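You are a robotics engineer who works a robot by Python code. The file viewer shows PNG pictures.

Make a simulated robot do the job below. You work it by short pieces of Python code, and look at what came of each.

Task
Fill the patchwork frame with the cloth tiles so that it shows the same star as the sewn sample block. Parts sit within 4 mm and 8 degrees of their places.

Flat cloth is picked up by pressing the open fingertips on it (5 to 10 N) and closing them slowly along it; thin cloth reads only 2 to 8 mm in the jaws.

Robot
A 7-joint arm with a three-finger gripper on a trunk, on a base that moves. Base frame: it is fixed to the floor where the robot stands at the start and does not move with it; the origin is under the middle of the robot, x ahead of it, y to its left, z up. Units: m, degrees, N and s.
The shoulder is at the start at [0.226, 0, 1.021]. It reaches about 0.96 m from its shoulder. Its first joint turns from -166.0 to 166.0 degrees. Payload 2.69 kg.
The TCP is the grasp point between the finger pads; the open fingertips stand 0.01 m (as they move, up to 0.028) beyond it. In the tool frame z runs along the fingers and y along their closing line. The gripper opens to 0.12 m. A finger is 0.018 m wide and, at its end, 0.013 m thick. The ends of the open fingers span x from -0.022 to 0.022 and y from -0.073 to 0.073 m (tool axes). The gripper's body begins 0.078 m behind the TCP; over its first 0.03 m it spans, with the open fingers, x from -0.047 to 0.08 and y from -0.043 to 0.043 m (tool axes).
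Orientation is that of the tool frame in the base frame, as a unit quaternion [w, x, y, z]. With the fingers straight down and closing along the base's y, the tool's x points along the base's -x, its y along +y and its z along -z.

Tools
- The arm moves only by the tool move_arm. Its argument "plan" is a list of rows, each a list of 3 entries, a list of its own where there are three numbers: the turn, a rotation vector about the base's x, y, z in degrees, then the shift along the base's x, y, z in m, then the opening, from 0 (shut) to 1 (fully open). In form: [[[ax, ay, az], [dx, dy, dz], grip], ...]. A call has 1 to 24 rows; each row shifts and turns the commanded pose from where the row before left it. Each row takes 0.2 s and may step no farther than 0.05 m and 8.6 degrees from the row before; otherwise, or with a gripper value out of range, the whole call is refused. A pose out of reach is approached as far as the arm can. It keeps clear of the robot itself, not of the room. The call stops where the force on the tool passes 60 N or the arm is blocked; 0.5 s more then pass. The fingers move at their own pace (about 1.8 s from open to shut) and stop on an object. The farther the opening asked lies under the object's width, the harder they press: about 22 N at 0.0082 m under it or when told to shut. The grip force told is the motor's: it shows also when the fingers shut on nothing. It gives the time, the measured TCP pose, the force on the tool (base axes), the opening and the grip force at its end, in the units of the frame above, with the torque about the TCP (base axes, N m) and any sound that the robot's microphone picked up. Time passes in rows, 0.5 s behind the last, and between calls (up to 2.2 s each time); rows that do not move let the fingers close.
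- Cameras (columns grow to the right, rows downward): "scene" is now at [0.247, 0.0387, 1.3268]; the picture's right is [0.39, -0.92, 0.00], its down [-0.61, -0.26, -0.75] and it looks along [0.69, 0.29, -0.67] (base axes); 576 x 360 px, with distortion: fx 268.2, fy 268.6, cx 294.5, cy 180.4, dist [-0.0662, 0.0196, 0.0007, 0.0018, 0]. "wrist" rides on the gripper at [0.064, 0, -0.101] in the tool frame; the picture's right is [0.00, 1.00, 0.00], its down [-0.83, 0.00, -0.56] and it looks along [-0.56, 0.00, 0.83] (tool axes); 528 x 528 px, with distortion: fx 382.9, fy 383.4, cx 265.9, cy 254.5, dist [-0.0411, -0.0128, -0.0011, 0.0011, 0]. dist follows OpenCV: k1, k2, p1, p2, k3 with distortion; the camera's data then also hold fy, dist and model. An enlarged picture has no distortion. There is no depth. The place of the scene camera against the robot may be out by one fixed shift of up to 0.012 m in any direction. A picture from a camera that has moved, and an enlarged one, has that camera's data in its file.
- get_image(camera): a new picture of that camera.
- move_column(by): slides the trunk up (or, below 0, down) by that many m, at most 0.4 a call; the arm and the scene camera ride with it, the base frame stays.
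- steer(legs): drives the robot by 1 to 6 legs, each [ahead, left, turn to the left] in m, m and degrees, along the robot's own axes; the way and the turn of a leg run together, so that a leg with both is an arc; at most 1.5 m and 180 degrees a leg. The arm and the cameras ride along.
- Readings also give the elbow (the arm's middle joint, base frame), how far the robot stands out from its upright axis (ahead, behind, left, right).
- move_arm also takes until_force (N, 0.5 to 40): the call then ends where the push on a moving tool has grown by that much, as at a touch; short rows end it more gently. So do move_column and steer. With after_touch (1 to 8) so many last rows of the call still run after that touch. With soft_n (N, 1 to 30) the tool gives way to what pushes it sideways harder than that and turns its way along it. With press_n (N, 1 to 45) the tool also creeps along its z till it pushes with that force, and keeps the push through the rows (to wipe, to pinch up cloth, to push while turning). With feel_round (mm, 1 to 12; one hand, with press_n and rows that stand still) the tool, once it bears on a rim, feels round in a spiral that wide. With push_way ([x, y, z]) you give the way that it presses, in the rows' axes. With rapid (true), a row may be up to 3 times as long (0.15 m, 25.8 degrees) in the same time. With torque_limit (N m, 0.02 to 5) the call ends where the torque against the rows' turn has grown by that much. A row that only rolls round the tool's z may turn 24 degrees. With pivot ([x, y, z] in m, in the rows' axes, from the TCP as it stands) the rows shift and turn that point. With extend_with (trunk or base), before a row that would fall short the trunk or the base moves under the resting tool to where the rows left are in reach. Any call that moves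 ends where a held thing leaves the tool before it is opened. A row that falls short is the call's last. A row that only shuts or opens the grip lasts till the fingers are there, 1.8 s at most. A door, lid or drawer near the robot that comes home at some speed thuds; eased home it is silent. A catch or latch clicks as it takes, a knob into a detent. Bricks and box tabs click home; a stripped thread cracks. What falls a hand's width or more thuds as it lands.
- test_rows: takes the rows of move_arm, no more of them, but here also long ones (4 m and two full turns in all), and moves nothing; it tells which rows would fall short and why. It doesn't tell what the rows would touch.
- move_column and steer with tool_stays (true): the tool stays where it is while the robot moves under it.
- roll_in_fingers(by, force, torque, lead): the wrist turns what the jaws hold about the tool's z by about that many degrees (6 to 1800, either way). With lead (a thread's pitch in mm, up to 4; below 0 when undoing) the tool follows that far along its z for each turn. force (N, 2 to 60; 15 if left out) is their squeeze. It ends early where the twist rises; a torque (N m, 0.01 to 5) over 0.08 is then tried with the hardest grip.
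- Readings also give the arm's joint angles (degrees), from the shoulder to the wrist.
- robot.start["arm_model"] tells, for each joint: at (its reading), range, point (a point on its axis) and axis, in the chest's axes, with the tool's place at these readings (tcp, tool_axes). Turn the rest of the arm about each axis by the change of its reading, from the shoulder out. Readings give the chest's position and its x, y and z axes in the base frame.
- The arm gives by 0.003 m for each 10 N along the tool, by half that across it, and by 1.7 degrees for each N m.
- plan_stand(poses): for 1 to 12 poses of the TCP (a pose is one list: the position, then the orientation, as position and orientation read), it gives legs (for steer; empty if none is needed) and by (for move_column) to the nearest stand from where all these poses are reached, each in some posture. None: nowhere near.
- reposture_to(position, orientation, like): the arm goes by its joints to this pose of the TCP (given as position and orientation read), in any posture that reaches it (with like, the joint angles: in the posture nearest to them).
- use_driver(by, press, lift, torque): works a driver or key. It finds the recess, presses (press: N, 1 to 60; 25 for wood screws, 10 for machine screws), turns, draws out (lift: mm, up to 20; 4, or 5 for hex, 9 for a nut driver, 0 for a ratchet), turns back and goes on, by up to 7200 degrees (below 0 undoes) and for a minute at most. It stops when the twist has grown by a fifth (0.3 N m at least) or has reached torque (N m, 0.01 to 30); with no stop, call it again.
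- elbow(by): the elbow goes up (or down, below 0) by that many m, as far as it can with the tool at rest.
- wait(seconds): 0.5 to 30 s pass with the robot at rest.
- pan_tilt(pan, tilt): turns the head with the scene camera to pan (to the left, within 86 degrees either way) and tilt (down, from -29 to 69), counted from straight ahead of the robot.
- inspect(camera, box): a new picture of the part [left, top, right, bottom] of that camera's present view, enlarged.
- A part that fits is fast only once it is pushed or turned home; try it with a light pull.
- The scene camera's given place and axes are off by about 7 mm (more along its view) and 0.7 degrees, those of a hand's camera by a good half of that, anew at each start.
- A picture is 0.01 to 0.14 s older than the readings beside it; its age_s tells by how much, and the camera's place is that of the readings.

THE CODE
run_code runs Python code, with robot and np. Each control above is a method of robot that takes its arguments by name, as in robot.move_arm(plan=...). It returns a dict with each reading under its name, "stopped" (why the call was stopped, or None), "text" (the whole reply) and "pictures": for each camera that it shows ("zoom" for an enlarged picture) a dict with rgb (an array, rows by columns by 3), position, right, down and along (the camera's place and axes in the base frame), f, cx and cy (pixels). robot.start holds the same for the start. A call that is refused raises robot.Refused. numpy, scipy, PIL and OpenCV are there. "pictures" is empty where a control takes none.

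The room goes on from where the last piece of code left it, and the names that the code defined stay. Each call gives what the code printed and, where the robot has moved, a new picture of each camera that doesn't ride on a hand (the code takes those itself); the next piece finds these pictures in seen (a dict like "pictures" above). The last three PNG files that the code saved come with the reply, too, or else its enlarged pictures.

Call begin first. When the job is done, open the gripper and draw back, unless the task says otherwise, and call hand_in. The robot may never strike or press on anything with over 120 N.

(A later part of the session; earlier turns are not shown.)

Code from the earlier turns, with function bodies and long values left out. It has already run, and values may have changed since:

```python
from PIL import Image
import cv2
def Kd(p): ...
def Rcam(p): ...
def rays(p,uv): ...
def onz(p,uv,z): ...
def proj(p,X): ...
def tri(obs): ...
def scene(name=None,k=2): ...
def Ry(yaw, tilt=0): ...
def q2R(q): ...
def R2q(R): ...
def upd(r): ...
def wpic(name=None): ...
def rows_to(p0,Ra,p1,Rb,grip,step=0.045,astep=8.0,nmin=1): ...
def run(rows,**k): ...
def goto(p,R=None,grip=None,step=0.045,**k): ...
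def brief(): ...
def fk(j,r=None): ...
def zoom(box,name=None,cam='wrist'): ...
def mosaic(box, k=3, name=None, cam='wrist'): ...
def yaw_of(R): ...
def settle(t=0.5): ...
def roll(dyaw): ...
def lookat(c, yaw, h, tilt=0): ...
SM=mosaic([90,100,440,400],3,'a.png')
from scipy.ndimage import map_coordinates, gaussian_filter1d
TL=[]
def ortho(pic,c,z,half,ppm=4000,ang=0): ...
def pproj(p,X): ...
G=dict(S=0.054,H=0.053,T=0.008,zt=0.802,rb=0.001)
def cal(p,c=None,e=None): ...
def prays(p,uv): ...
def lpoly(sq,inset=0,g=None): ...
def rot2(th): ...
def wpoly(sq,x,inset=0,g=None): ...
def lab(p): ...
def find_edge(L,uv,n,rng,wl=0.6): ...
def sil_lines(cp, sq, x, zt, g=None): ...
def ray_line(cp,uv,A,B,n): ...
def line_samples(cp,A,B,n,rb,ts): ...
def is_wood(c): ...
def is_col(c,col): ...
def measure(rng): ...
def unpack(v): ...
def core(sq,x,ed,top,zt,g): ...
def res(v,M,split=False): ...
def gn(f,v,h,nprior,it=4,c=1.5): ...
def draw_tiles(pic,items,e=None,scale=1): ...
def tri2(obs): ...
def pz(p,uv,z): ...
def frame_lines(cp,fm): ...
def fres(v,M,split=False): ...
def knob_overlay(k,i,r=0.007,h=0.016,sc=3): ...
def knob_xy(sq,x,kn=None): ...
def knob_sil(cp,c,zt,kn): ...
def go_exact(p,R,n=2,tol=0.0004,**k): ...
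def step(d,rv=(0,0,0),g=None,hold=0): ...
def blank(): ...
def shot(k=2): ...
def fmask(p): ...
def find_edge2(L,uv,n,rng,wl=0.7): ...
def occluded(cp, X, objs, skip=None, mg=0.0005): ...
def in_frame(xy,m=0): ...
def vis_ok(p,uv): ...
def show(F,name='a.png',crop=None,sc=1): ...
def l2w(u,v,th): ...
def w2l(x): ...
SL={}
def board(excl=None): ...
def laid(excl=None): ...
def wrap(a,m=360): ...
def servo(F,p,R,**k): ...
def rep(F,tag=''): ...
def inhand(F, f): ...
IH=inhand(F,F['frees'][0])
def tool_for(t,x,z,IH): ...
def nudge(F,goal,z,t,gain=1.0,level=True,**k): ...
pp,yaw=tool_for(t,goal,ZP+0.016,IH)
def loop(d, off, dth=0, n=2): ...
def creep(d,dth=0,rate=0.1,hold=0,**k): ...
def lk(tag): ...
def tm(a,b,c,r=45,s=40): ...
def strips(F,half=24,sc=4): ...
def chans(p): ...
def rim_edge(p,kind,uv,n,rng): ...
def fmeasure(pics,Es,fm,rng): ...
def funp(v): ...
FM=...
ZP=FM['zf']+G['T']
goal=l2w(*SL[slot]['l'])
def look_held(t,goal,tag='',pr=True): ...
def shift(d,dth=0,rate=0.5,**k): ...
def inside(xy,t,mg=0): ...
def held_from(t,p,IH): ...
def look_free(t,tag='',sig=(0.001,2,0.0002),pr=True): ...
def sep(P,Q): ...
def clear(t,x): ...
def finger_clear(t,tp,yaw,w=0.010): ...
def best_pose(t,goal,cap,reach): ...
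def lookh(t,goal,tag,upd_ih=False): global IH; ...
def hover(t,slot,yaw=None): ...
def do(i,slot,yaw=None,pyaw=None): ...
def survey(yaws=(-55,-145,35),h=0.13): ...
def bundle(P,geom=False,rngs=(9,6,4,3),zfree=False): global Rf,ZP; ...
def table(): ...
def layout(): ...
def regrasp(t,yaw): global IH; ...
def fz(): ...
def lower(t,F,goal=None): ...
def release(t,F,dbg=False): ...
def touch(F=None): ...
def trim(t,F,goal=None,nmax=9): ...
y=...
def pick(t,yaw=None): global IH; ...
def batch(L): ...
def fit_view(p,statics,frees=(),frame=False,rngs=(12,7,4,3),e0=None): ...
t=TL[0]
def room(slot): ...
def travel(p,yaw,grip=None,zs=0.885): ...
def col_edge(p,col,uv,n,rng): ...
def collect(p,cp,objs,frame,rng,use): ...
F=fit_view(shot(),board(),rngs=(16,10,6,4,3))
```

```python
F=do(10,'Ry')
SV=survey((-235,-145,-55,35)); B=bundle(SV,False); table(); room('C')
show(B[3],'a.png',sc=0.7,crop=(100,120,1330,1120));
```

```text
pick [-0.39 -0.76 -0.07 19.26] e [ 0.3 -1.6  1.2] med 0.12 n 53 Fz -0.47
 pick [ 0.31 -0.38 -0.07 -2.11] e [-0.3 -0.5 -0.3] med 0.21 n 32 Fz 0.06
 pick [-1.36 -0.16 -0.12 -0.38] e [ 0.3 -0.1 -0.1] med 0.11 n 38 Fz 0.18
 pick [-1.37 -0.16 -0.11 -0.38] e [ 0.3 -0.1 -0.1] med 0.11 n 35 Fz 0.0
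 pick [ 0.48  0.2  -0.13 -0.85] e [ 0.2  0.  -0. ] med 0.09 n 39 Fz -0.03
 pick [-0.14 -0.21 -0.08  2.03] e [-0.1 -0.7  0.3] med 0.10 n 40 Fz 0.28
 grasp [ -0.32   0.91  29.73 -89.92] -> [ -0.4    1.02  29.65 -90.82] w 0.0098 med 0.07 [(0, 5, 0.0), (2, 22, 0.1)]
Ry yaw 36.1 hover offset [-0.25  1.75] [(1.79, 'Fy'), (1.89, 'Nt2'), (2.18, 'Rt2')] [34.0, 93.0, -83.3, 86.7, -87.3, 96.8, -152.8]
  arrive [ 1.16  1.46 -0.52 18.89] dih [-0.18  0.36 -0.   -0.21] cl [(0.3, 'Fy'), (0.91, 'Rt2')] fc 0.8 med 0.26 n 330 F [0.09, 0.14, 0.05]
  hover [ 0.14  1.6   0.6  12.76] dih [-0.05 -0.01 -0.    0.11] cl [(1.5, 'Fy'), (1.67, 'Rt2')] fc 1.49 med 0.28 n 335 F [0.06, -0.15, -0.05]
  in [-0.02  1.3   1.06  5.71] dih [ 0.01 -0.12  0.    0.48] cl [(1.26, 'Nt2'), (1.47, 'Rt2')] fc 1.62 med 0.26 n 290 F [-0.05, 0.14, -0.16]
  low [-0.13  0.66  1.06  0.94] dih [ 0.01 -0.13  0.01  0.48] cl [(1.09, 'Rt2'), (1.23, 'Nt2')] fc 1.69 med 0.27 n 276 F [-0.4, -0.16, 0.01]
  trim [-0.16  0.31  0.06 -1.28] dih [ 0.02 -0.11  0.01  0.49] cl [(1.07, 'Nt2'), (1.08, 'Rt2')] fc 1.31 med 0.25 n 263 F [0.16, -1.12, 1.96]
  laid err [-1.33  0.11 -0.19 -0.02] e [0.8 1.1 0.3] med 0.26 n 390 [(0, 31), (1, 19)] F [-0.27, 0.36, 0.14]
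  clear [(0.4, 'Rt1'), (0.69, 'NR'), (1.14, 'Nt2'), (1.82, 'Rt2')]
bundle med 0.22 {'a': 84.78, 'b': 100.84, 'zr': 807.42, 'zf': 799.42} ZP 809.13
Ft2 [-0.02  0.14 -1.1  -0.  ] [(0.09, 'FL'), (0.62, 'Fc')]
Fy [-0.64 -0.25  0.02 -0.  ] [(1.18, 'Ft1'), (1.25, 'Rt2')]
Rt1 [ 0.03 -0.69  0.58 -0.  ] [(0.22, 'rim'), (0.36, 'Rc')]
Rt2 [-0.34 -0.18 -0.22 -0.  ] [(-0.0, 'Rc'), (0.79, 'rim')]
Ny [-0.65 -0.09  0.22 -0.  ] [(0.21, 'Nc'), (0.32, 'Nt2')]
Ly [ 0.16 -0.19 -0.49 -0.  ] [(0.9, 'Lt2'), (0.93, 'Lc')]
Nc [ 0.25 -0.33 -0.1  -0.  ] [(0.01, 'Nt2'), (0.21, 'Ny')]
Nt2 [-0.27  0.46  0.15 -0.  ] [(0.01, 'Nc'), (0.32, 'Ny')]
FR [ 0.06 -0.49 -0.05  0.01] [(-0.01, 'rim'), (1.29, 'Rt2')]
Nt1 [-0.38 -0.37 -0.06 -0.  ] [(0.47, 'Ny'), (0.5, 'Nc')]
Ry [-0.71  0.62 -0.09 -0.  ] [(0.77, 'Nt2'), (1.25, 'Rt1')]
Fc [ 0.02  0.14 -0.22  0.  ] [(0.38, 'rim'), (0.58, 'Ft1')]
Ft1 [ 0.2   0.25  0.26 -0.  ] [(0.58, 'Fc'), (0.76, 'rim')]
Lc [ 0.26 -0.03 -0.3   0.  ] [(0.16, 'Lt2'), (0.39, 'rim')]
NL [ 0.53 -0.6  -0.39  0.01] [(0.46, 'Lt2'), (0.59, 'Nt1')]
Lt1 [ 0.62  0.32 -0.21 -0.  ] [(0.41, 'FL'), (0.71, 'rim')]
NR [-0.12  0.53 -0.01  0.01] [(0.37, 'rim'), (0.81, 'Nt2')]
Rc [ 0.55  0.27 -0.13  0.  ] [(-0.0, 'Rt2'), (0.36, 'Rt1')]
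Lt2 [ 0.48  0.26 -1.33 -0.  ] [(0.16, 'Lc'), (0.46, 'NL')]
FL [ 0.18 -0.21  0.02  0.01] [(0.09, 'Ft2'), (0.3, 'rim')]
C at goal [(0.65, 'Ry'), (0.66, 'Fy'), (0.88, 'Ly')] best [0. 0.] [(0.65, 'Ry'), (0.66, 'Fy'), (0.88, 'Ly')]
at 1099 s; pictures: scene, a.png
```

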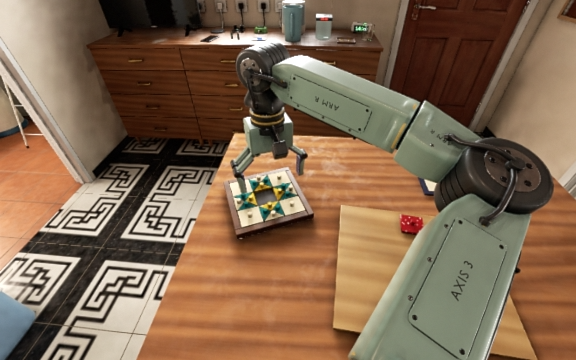

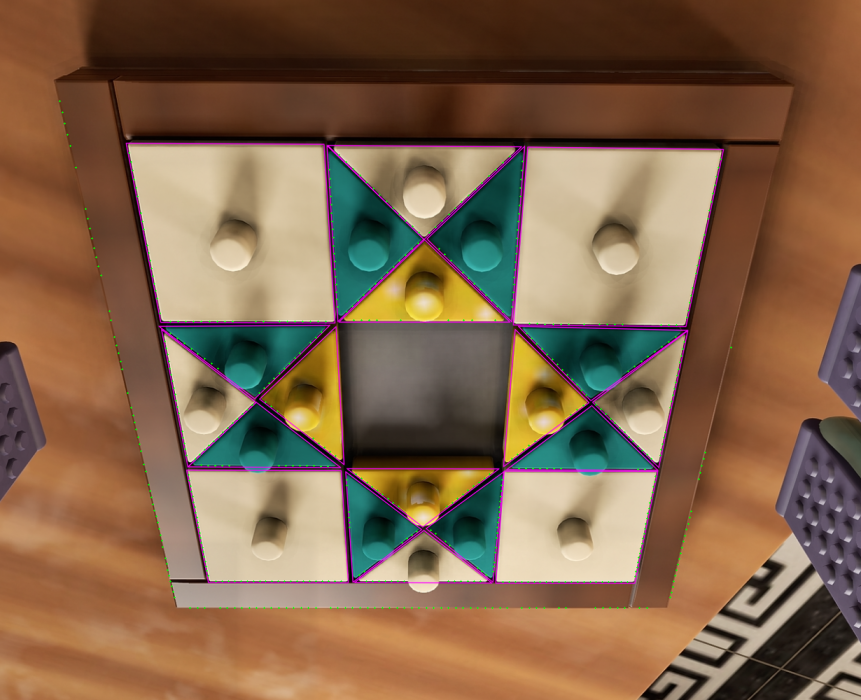

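```python
t=TL[18]; Fg=pick(t,-85.6+0*t['x'][2]); t['slot']='C'; goal=l2w(-0.0005,0.0001,-0.1); print(clear(t,goal)[:4])
y=-55+wrap(goal[2]-IH[3]+55,90); pp=np.r_[goal[:2],ZP+0.019]-Ry(y)@IH[:3]/1000
travel(pp,y); F=lookh(t,goal,'arrive',True)
def centre(F,zh=11.0,need=0.4):
    for i in range(10):
        e=F['err']-np.r_[0,0,0,zh]
        if F['cl'][0][0]>=need and abs(e[3])<1.2: return F
        k=1 if abs(e[3])>3 else 0.7
        shift([-k*e[0],-k*e[1],-e[3] if abs(e[3])>0.9 else 0],-e[2]*k if abs(e[2])>0.25 else 0,rate=1.5,until_force=3); F=lookh(t,goal,'hover',True)
    return F
F=centre(F); print([(m[2],len(o),round(float(np.median(o)),1)) for m,o in zip(F['M'],F['o']) if m[1] is F['frees'][0]])
show(F,'a.png',crop=(250,50,900,650));
```

```text
pick [ 0.22 -0.09 -0.04 16.25] e [0. 0. 0.] med 9.00 n 0 Fz 0.02
Traceback (most recent call last):
  File "code62", line 1, in <module>
    t=TL[18]; Fg=pick(t,-85.6+0*t['x'][2]); t['slot']='C'; goal=l2w(-0.0005,0.0001,-0.1); print(clear(t,goal)[:4])
                 ~~~~^^^^^^^^^^^^^^^^^^^^^
  File "code50", line 12, in pick
    F,e=lk()
        ~~^^
  File "code50", line 10, in lk
    assert F['med']<0.5 and F['n']>12 and abs(F['e'][:3]).max()<0.005,'bad board fit'
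           ^^^^^^^^^^^^^^^^^^^^^^^^^^^^^^^^^^^^^^^^^^^^^^^^^^^^^^^^^^
AssertionError: bad board fit
at 1104 s; pictures: scene, 3170_zoom.png, 3171_zoom.png, 3172_zoom.png
```

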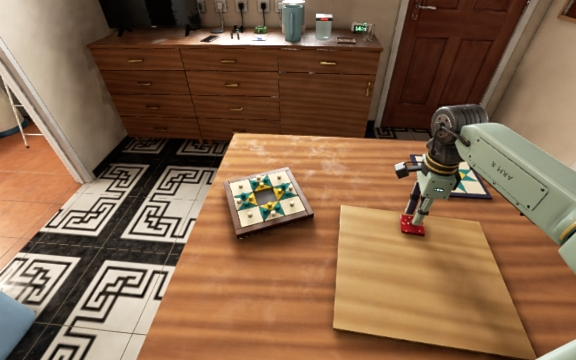

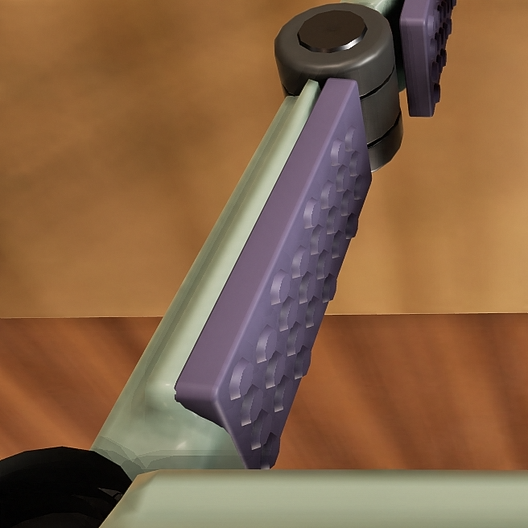

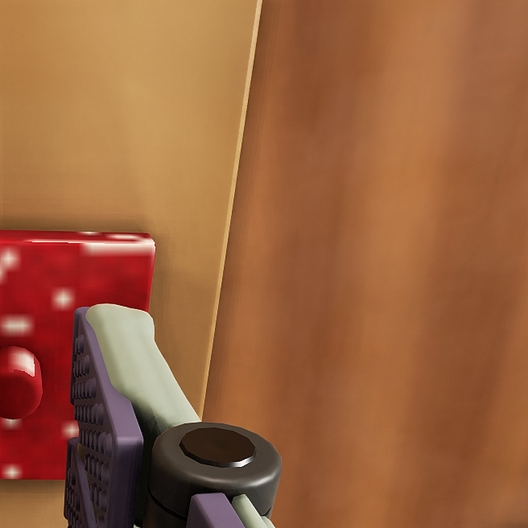

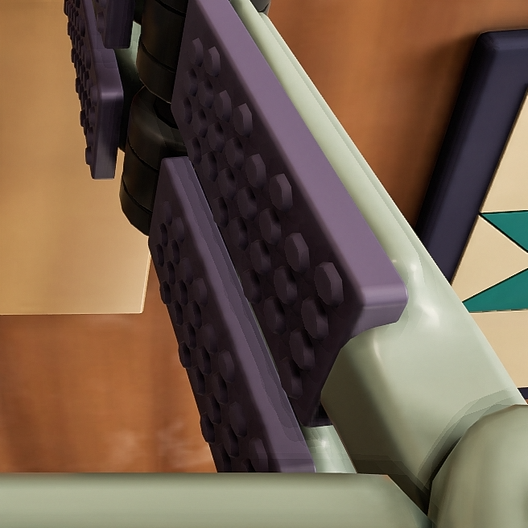

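```python
_ce=col_edge
def col_edge(p,col,uv,n,rng):
    if col=='red':
        C=chans(p)
        if 'redtile' not in C:
            f=cv2.GaussianBlur(p['rgb'].astype(np.float32),(0,0),0.7); C['redtile']=np.maximum(f[...,0]-1.7*f[...,1],0)
        col='redtile'
    return _ce(p,col,uv,n,rng)
t=TL[18]; Fg=pick(t,-85.6); t['slot']='C'; goal=l2w(-0.0005,0.0001,-0.1); print(clear(t,goal)[:4])
y=-55+wrap(goal[2]-IH[3]+55,90); pp=np.r_[goal[:2],ZP+0.019]-Ry(y)@IH[:3]/1000
travel(pp,y); F=lookh(t,goal,'arrive',True)
def centre(F,zh=11.0,need=0.4):
    for i in range(10):
        e=F['err']-np.r_[0,0,0,zh]
        if F['cl'][0][0]>=need and abs(e[3])<1.2: return F
        k=1 if abs(e[3])>3 else 0.7
        shift([-k*e[0],-k*e[1],-e[3] if abs(e[3])>0.9 else 0],-e[2]*k if abs(e[2])>0.25 else 0,rate=1.5,until_force=3); F=lookh(t,goal,'hover',True)
    return F
F=centre(F); print([(m[2],len(o),round(float(np.median(o)),1)) for m,o in zip(F['M'],F['o']) if m[1] is F['frees'][0]])
show(F,'a.png',crop=(250,50,900,650));
```

```text
pick [ 0.25 -1.16 -0.03 17.25] e [ 0.7 -0.5 -0.6] med 0.08 n 97 Fz 0.26
 pick [ 0.86  0.06 -0.04  0.71] e [ 1.1 -0.5 -0.3] med 0.06 n 85 Fz 0.22
 grasp [-0.54  0.16 28.41 88.96] -> [-0.69  0.99 28.35 87.06] w 0.0105 med 0.11 [(0, 22, 0.1), (1, 38, 0.1), (2, 34, 0.2), (3, 7, 0.1)]
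[(0.63, 'NL'), (0.78, 'Ry'), (0.83, 'Ly'), (1.05, 'NR')]
  arrive [ 1.93 -2.39 -0.04 19.05] dih [-0.01  0.05  0.08  0.08] cl [(-1.63, 'Ry'), (-0.84, 'Fy')] fc 11.79 med 0.16 n 434 F [-0.15, -0.12, -0.06]
  hover [-0.88 -1.11 -0.24 11.6 ] dih [ 0.09  0.04 -0.16 -0.21] cl [(-0.45, 'Ry'), (0.06, 'NR')] fc 12.01 med 0.16 n 431 F [-0.22, 0.48, -0.19]
  hover [-0.51 -0.2  -0.18 11.54] dih [-0.02  0.   -0.15  0.06] cl [(0.49, 'Ry'), (0.61, 'NL')] fc 11.41 med 0.18 n 423 F [0.04, -0.08, -0.02]
[(0, 18, 0.2), (1, 42, 0.0), (2, 35, 0.1), (3, 6, 0.0)]
at 1120 s; pictures: scene, a.png
```

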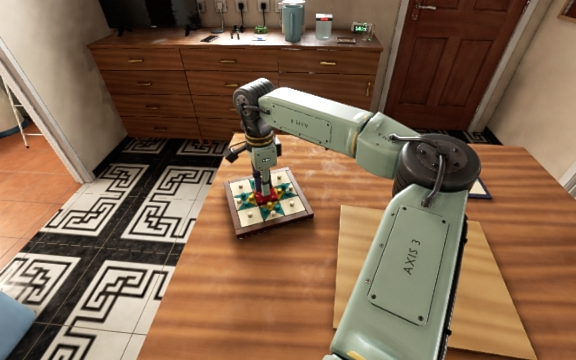

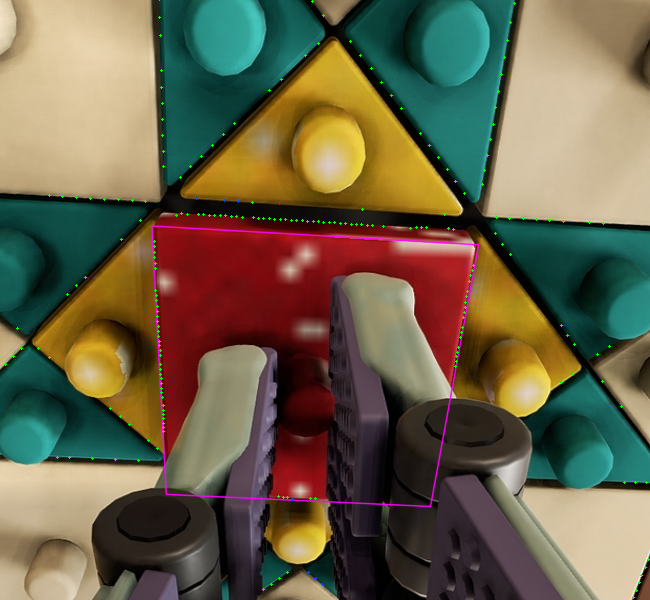

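```python
shift([0,0,-4],rate=0.7,until_force=2.5); F=lookh(t,goal,'in')
if F['err'][3]<8.6 and fz()<1.5:
    shift([0,0,-(F['err'][3]-1.5)],rate=0.8,until_force=3); F=lookh(t,goal,'low')
show(F,'a.png',crop=(250,50,900,650),sc=0.8);
```

```text
in [-1.12  1.13 -0.27  6.78] dih [-0.09 -0.05  0.09 -0.09] cl [(-0.36, 'NL'), (-0.16, 'Ly')] fc 9.94 med 0.15 n 373 F [0.44, 0.39, -0.57]
  low [-1.2   0.49 -0.23  1.91] dih [-0.07 -0.04 -0.15 -0.05] cl [(-0.11, 'NL'), (-0.0, 'Ny')] fc 10.58 med 0.16 n 368 F [-0.14, -0.11, 0.07]
at 1125 s; pictures: scene, a.png
```

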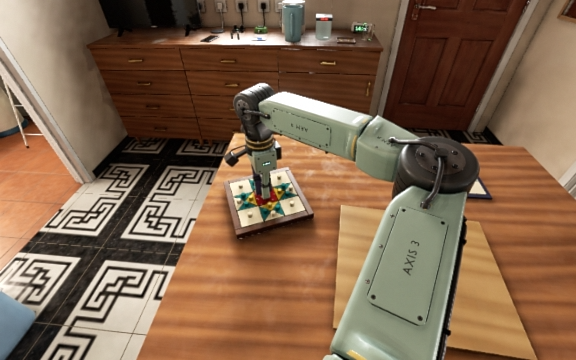

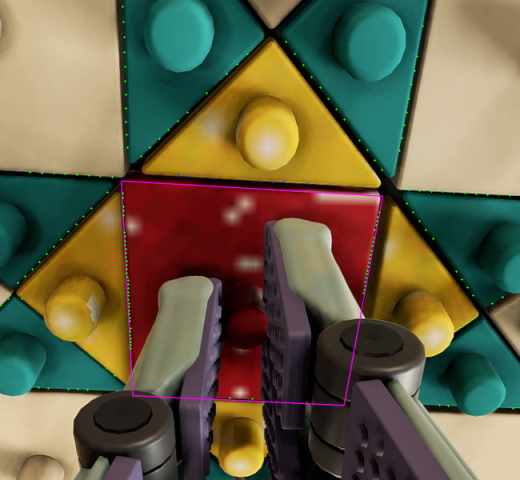

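```python
F=trim(t,F,l2w(-0.0003,0.0001,0)); F=release(t,F)
SV=survey((-55,35,-145,-235)); B=bundle(SV,False,zfree=True)
# against an even 3x3 grid centred in the frame
def nominal(s,P):
    l=SL[s]['l']
    if SL[s]['sq']: return np.r_[np.round(l[:2]/0.056)*P,0]
    d=dict(F=0,L=90,N=180,R=270)[s[0]]; return np.r_[rot2(d)@[P,0]-rot2(l[2])@[P/3,0],l[2]]
for t in sorted(laid(),key=lambda t:t['slot']):
    l=w2l(t['x']); print(t['slot'].ljust(4),t['col'].ljust(7),'off mm',[round(float(np.linalg.norm(l[:2]-nominal(t['slot'],P)[:2])*1000),2) for P in (0.0555,0.056,0.0565)],'turn %.1f'%wrap(l[2]-SL[t['slot']]['l'][2],90 if t['sq'] else 360),'dz %.2f'%((t['z']-ZP)*1000))
cp=B[1]['cp']; a=ortho(cp,FM['x'],ZP,0.11,2700,FM['x'][2])
sc=cal(SM); Q=pz(sc,[(204,506),(691,228),(942,602),(522,768)],0.794); print(Q,[np.linalg.norm(Q[i]-Q[i-1]) for i in range(4)])
d=Q[3]-Q[0]; b=ortho(sc,Q.mean(0),0.794,0.11,2700,np.degrees(np.arctan2(d[1],d[0])))
Image.fromarray(np.hstack([a,b])).save('a.png')
```

```text
trim [-0.93  0.6  -0.16 -0.26] dih [ 0.17  0.02 -0.07  0.11] cl [(-0.08, 'NL'), (0.27, 'Ly')] fc 10.74 med 0.17 n 371 F [0.21, -0.28, 2.49]
  trim [-0.43  0.57 -0.14 -0.19] dih [ 0.27  0.04 -0.14  0.13] cl [(0.29, 'Ly'), (0.42, 'NL')] fc 10.94 med 0.17 n 357 F [-0.85, -0.2, 2.6]
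  trim [ 0.54  0.11 -0.06 -0.35] dih [0.19 0.03 0.01 0.22] cl [(0.39, 'Fy'), (0.7, 'Ly')] fc 11.43 med 0.18 n 375 F [-0.06, -0.1, 2.41]
  trim [ 0.52  0.09 -0.14 -0.36] dih [0.16 0.03 0.02 0.13] cl [(0.37, 'Fy'), (0.76, 'Ly')] fc 11.42 med 0.18 n 372 F [0.47, -0.13, 2.88]
  trim [-0.42 -0.23 -0.32 -0.23] dih [ 0.18  0.07 -0.13 -0.03] cl [(0.45, 'Ry'), (0.61, 'NL')] fc 11.63 med 0.18 n 372 F [0.88, 0.46, 2.43]
  laid err [-0.94  0.14 -0.12 -0.02] e [ 2.  -0.5 -0.1] med 0.17 n 420 [(0, 14), (2, 32), (3, 15)] F [0.12, -0.08, 0.07]
  clear [(0.44, 'NL'), (0.8, 'Ly'), (0.82, 'Ry'), (0.86, 'Ny')]
bundle med 0.17 {'a': 84.78, 'b': 100.84, 'zr': 807.42, 'zf': 799.42} ZP 809.13
C    red     off mm [1.14, 1.14, 1.14] turn -0.3 dz -0.24
FL   cream   off mm [1.72, 1.03, 0.38] turn 0.0 dz -0.04
FR   cream   off mm [2.2, 1.51, 0.84] turn -0.1 dz -0.11
Fc   cream   off mm [1.31, 0.65, 0.11] turn -0.2 dz -0.15
Ft1  teal    off mm [1.38, 0.86, 0.34] turn 0.3 dz -0.29
Ft2  teal    off mm [1.28, 0.78, 0.35] turn -1.1 dz -0.35
Fy   yellow  off mm [0.64, 0.35, 0.26] turn 0.1 dz -0.52
Lc   cream   off mm [1.32, 0.67, 0.19] turn -0.3 dz -0.22
Lt1  teal    off mm [1.87, 1.38, 0.93] turn -0.2 dz -0.31
Lt2  teal    off mm [1.45, 0.94, 0.47] turn -1.4 dz -0.39
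Ly   yellow  off mm [1.21, 0.88, 0.55] turn -0.3 dz -0.59
NL   cream   off mm [1.04, 0.34, 0.39] turn -0.4 dz -0.15
NR   cream   off mm [1.67, 1.02, 0.53] turn -0.0 dz -0.20
Nc   cream   off mm [1.26, 0.65, 0.37] turn -0.1 dz -0.32
Nt1  teal    off mm [1.66, 1.15, 0.66] turn -0.1 dz -0.48
Nt2  teal    off mm [1.56, 1.05, 0.59] turn 0.1 dz -0.44
Ny   yellow  off mm [2.01, 1.67, 1.34] turn -0.0 dz -0.57
Rc   cream   off mm [1.23, 0.66, 0.5] turn -0.1 dz -0.22
Rt1  teal    off mm [2.03, 1.51, 0.98] turn 0.7 dz -0.42
Rt2  teal    off mm [1.39, 0.88, 0.42] turn -0.3 dz -0.45
Ry   yellow  off mm [1.13, 0.94, 0.84] turn -0.3 dz -0.62
[[1.1458 0.0092 0.794 ]
 [1.1175 0.1725 0.794 ]
 [1.2809 0.2007 0.794 ]
 [1.3094 0.0373 0.794 ]] [np.float64(0.16600637037915614), np.float64(0.16574513404267388), np.float64(0.1657484621253164), np.float64(0.16586497764468883)]
at 1159 s; pictures: scene, a.png
```

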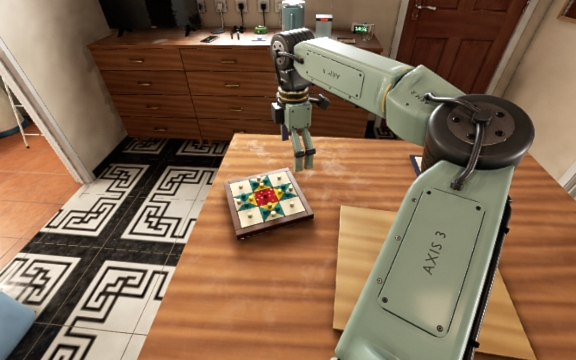

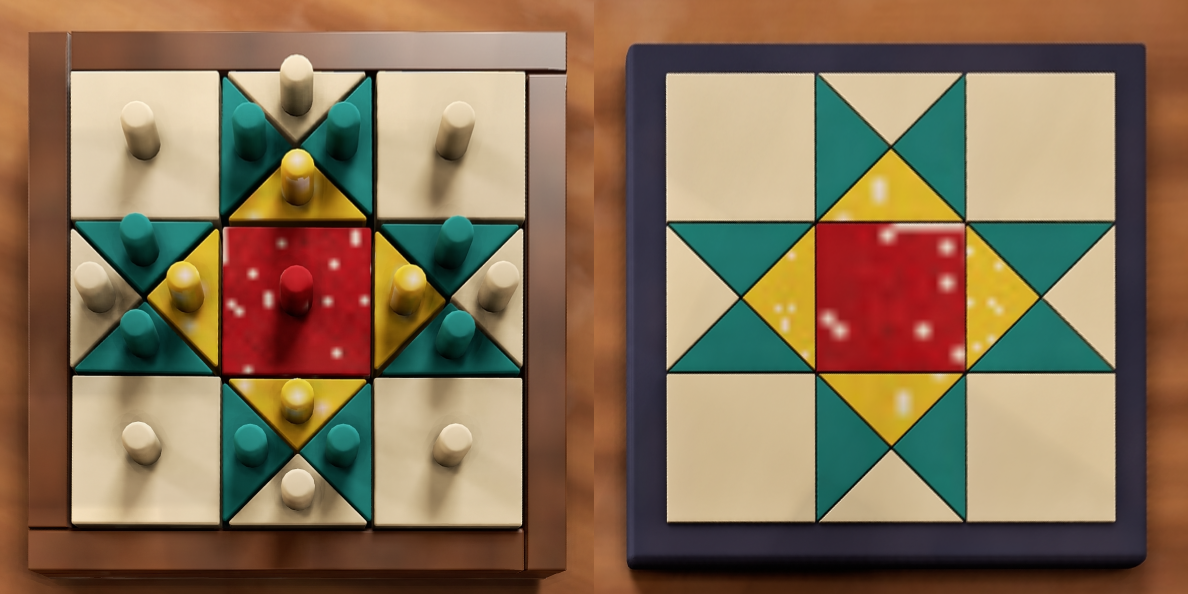

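```python
travel(np.array([0.78,0.15,1.03]),-90,grip=1.0,zs=1.0); settle(2); brief()
z=zoom([205,145,335,255],'a.png',cam='scene')
```

```text
t 1167.5 p [0.7812, 0.1488, 1.0315] F [0.0, 0.2, 0.6] w 0.1199 ff 0.2 j [103.8, 107.3, -65.3, 107.6, -65.1, 106.9, -68.7] elb [0.4524, 0.0551, 1.147]
at 1168 s; pictures: scene, a.png
```

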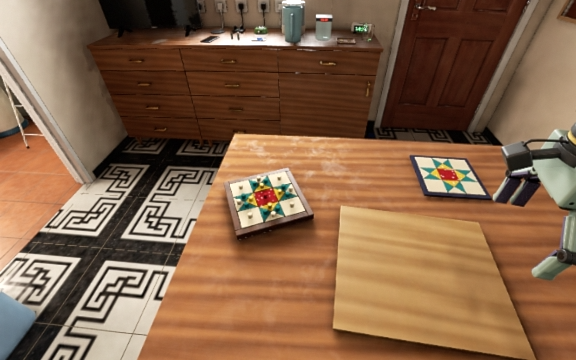

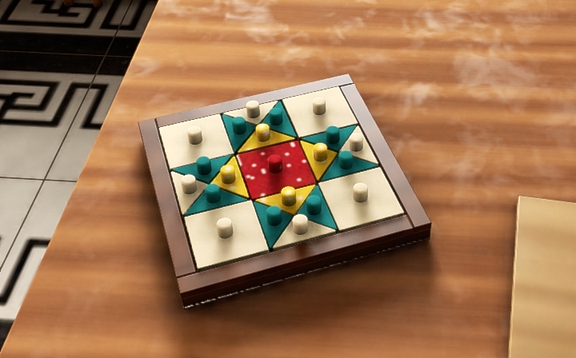

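Request:
hand_in()

```text
Handed in.
```

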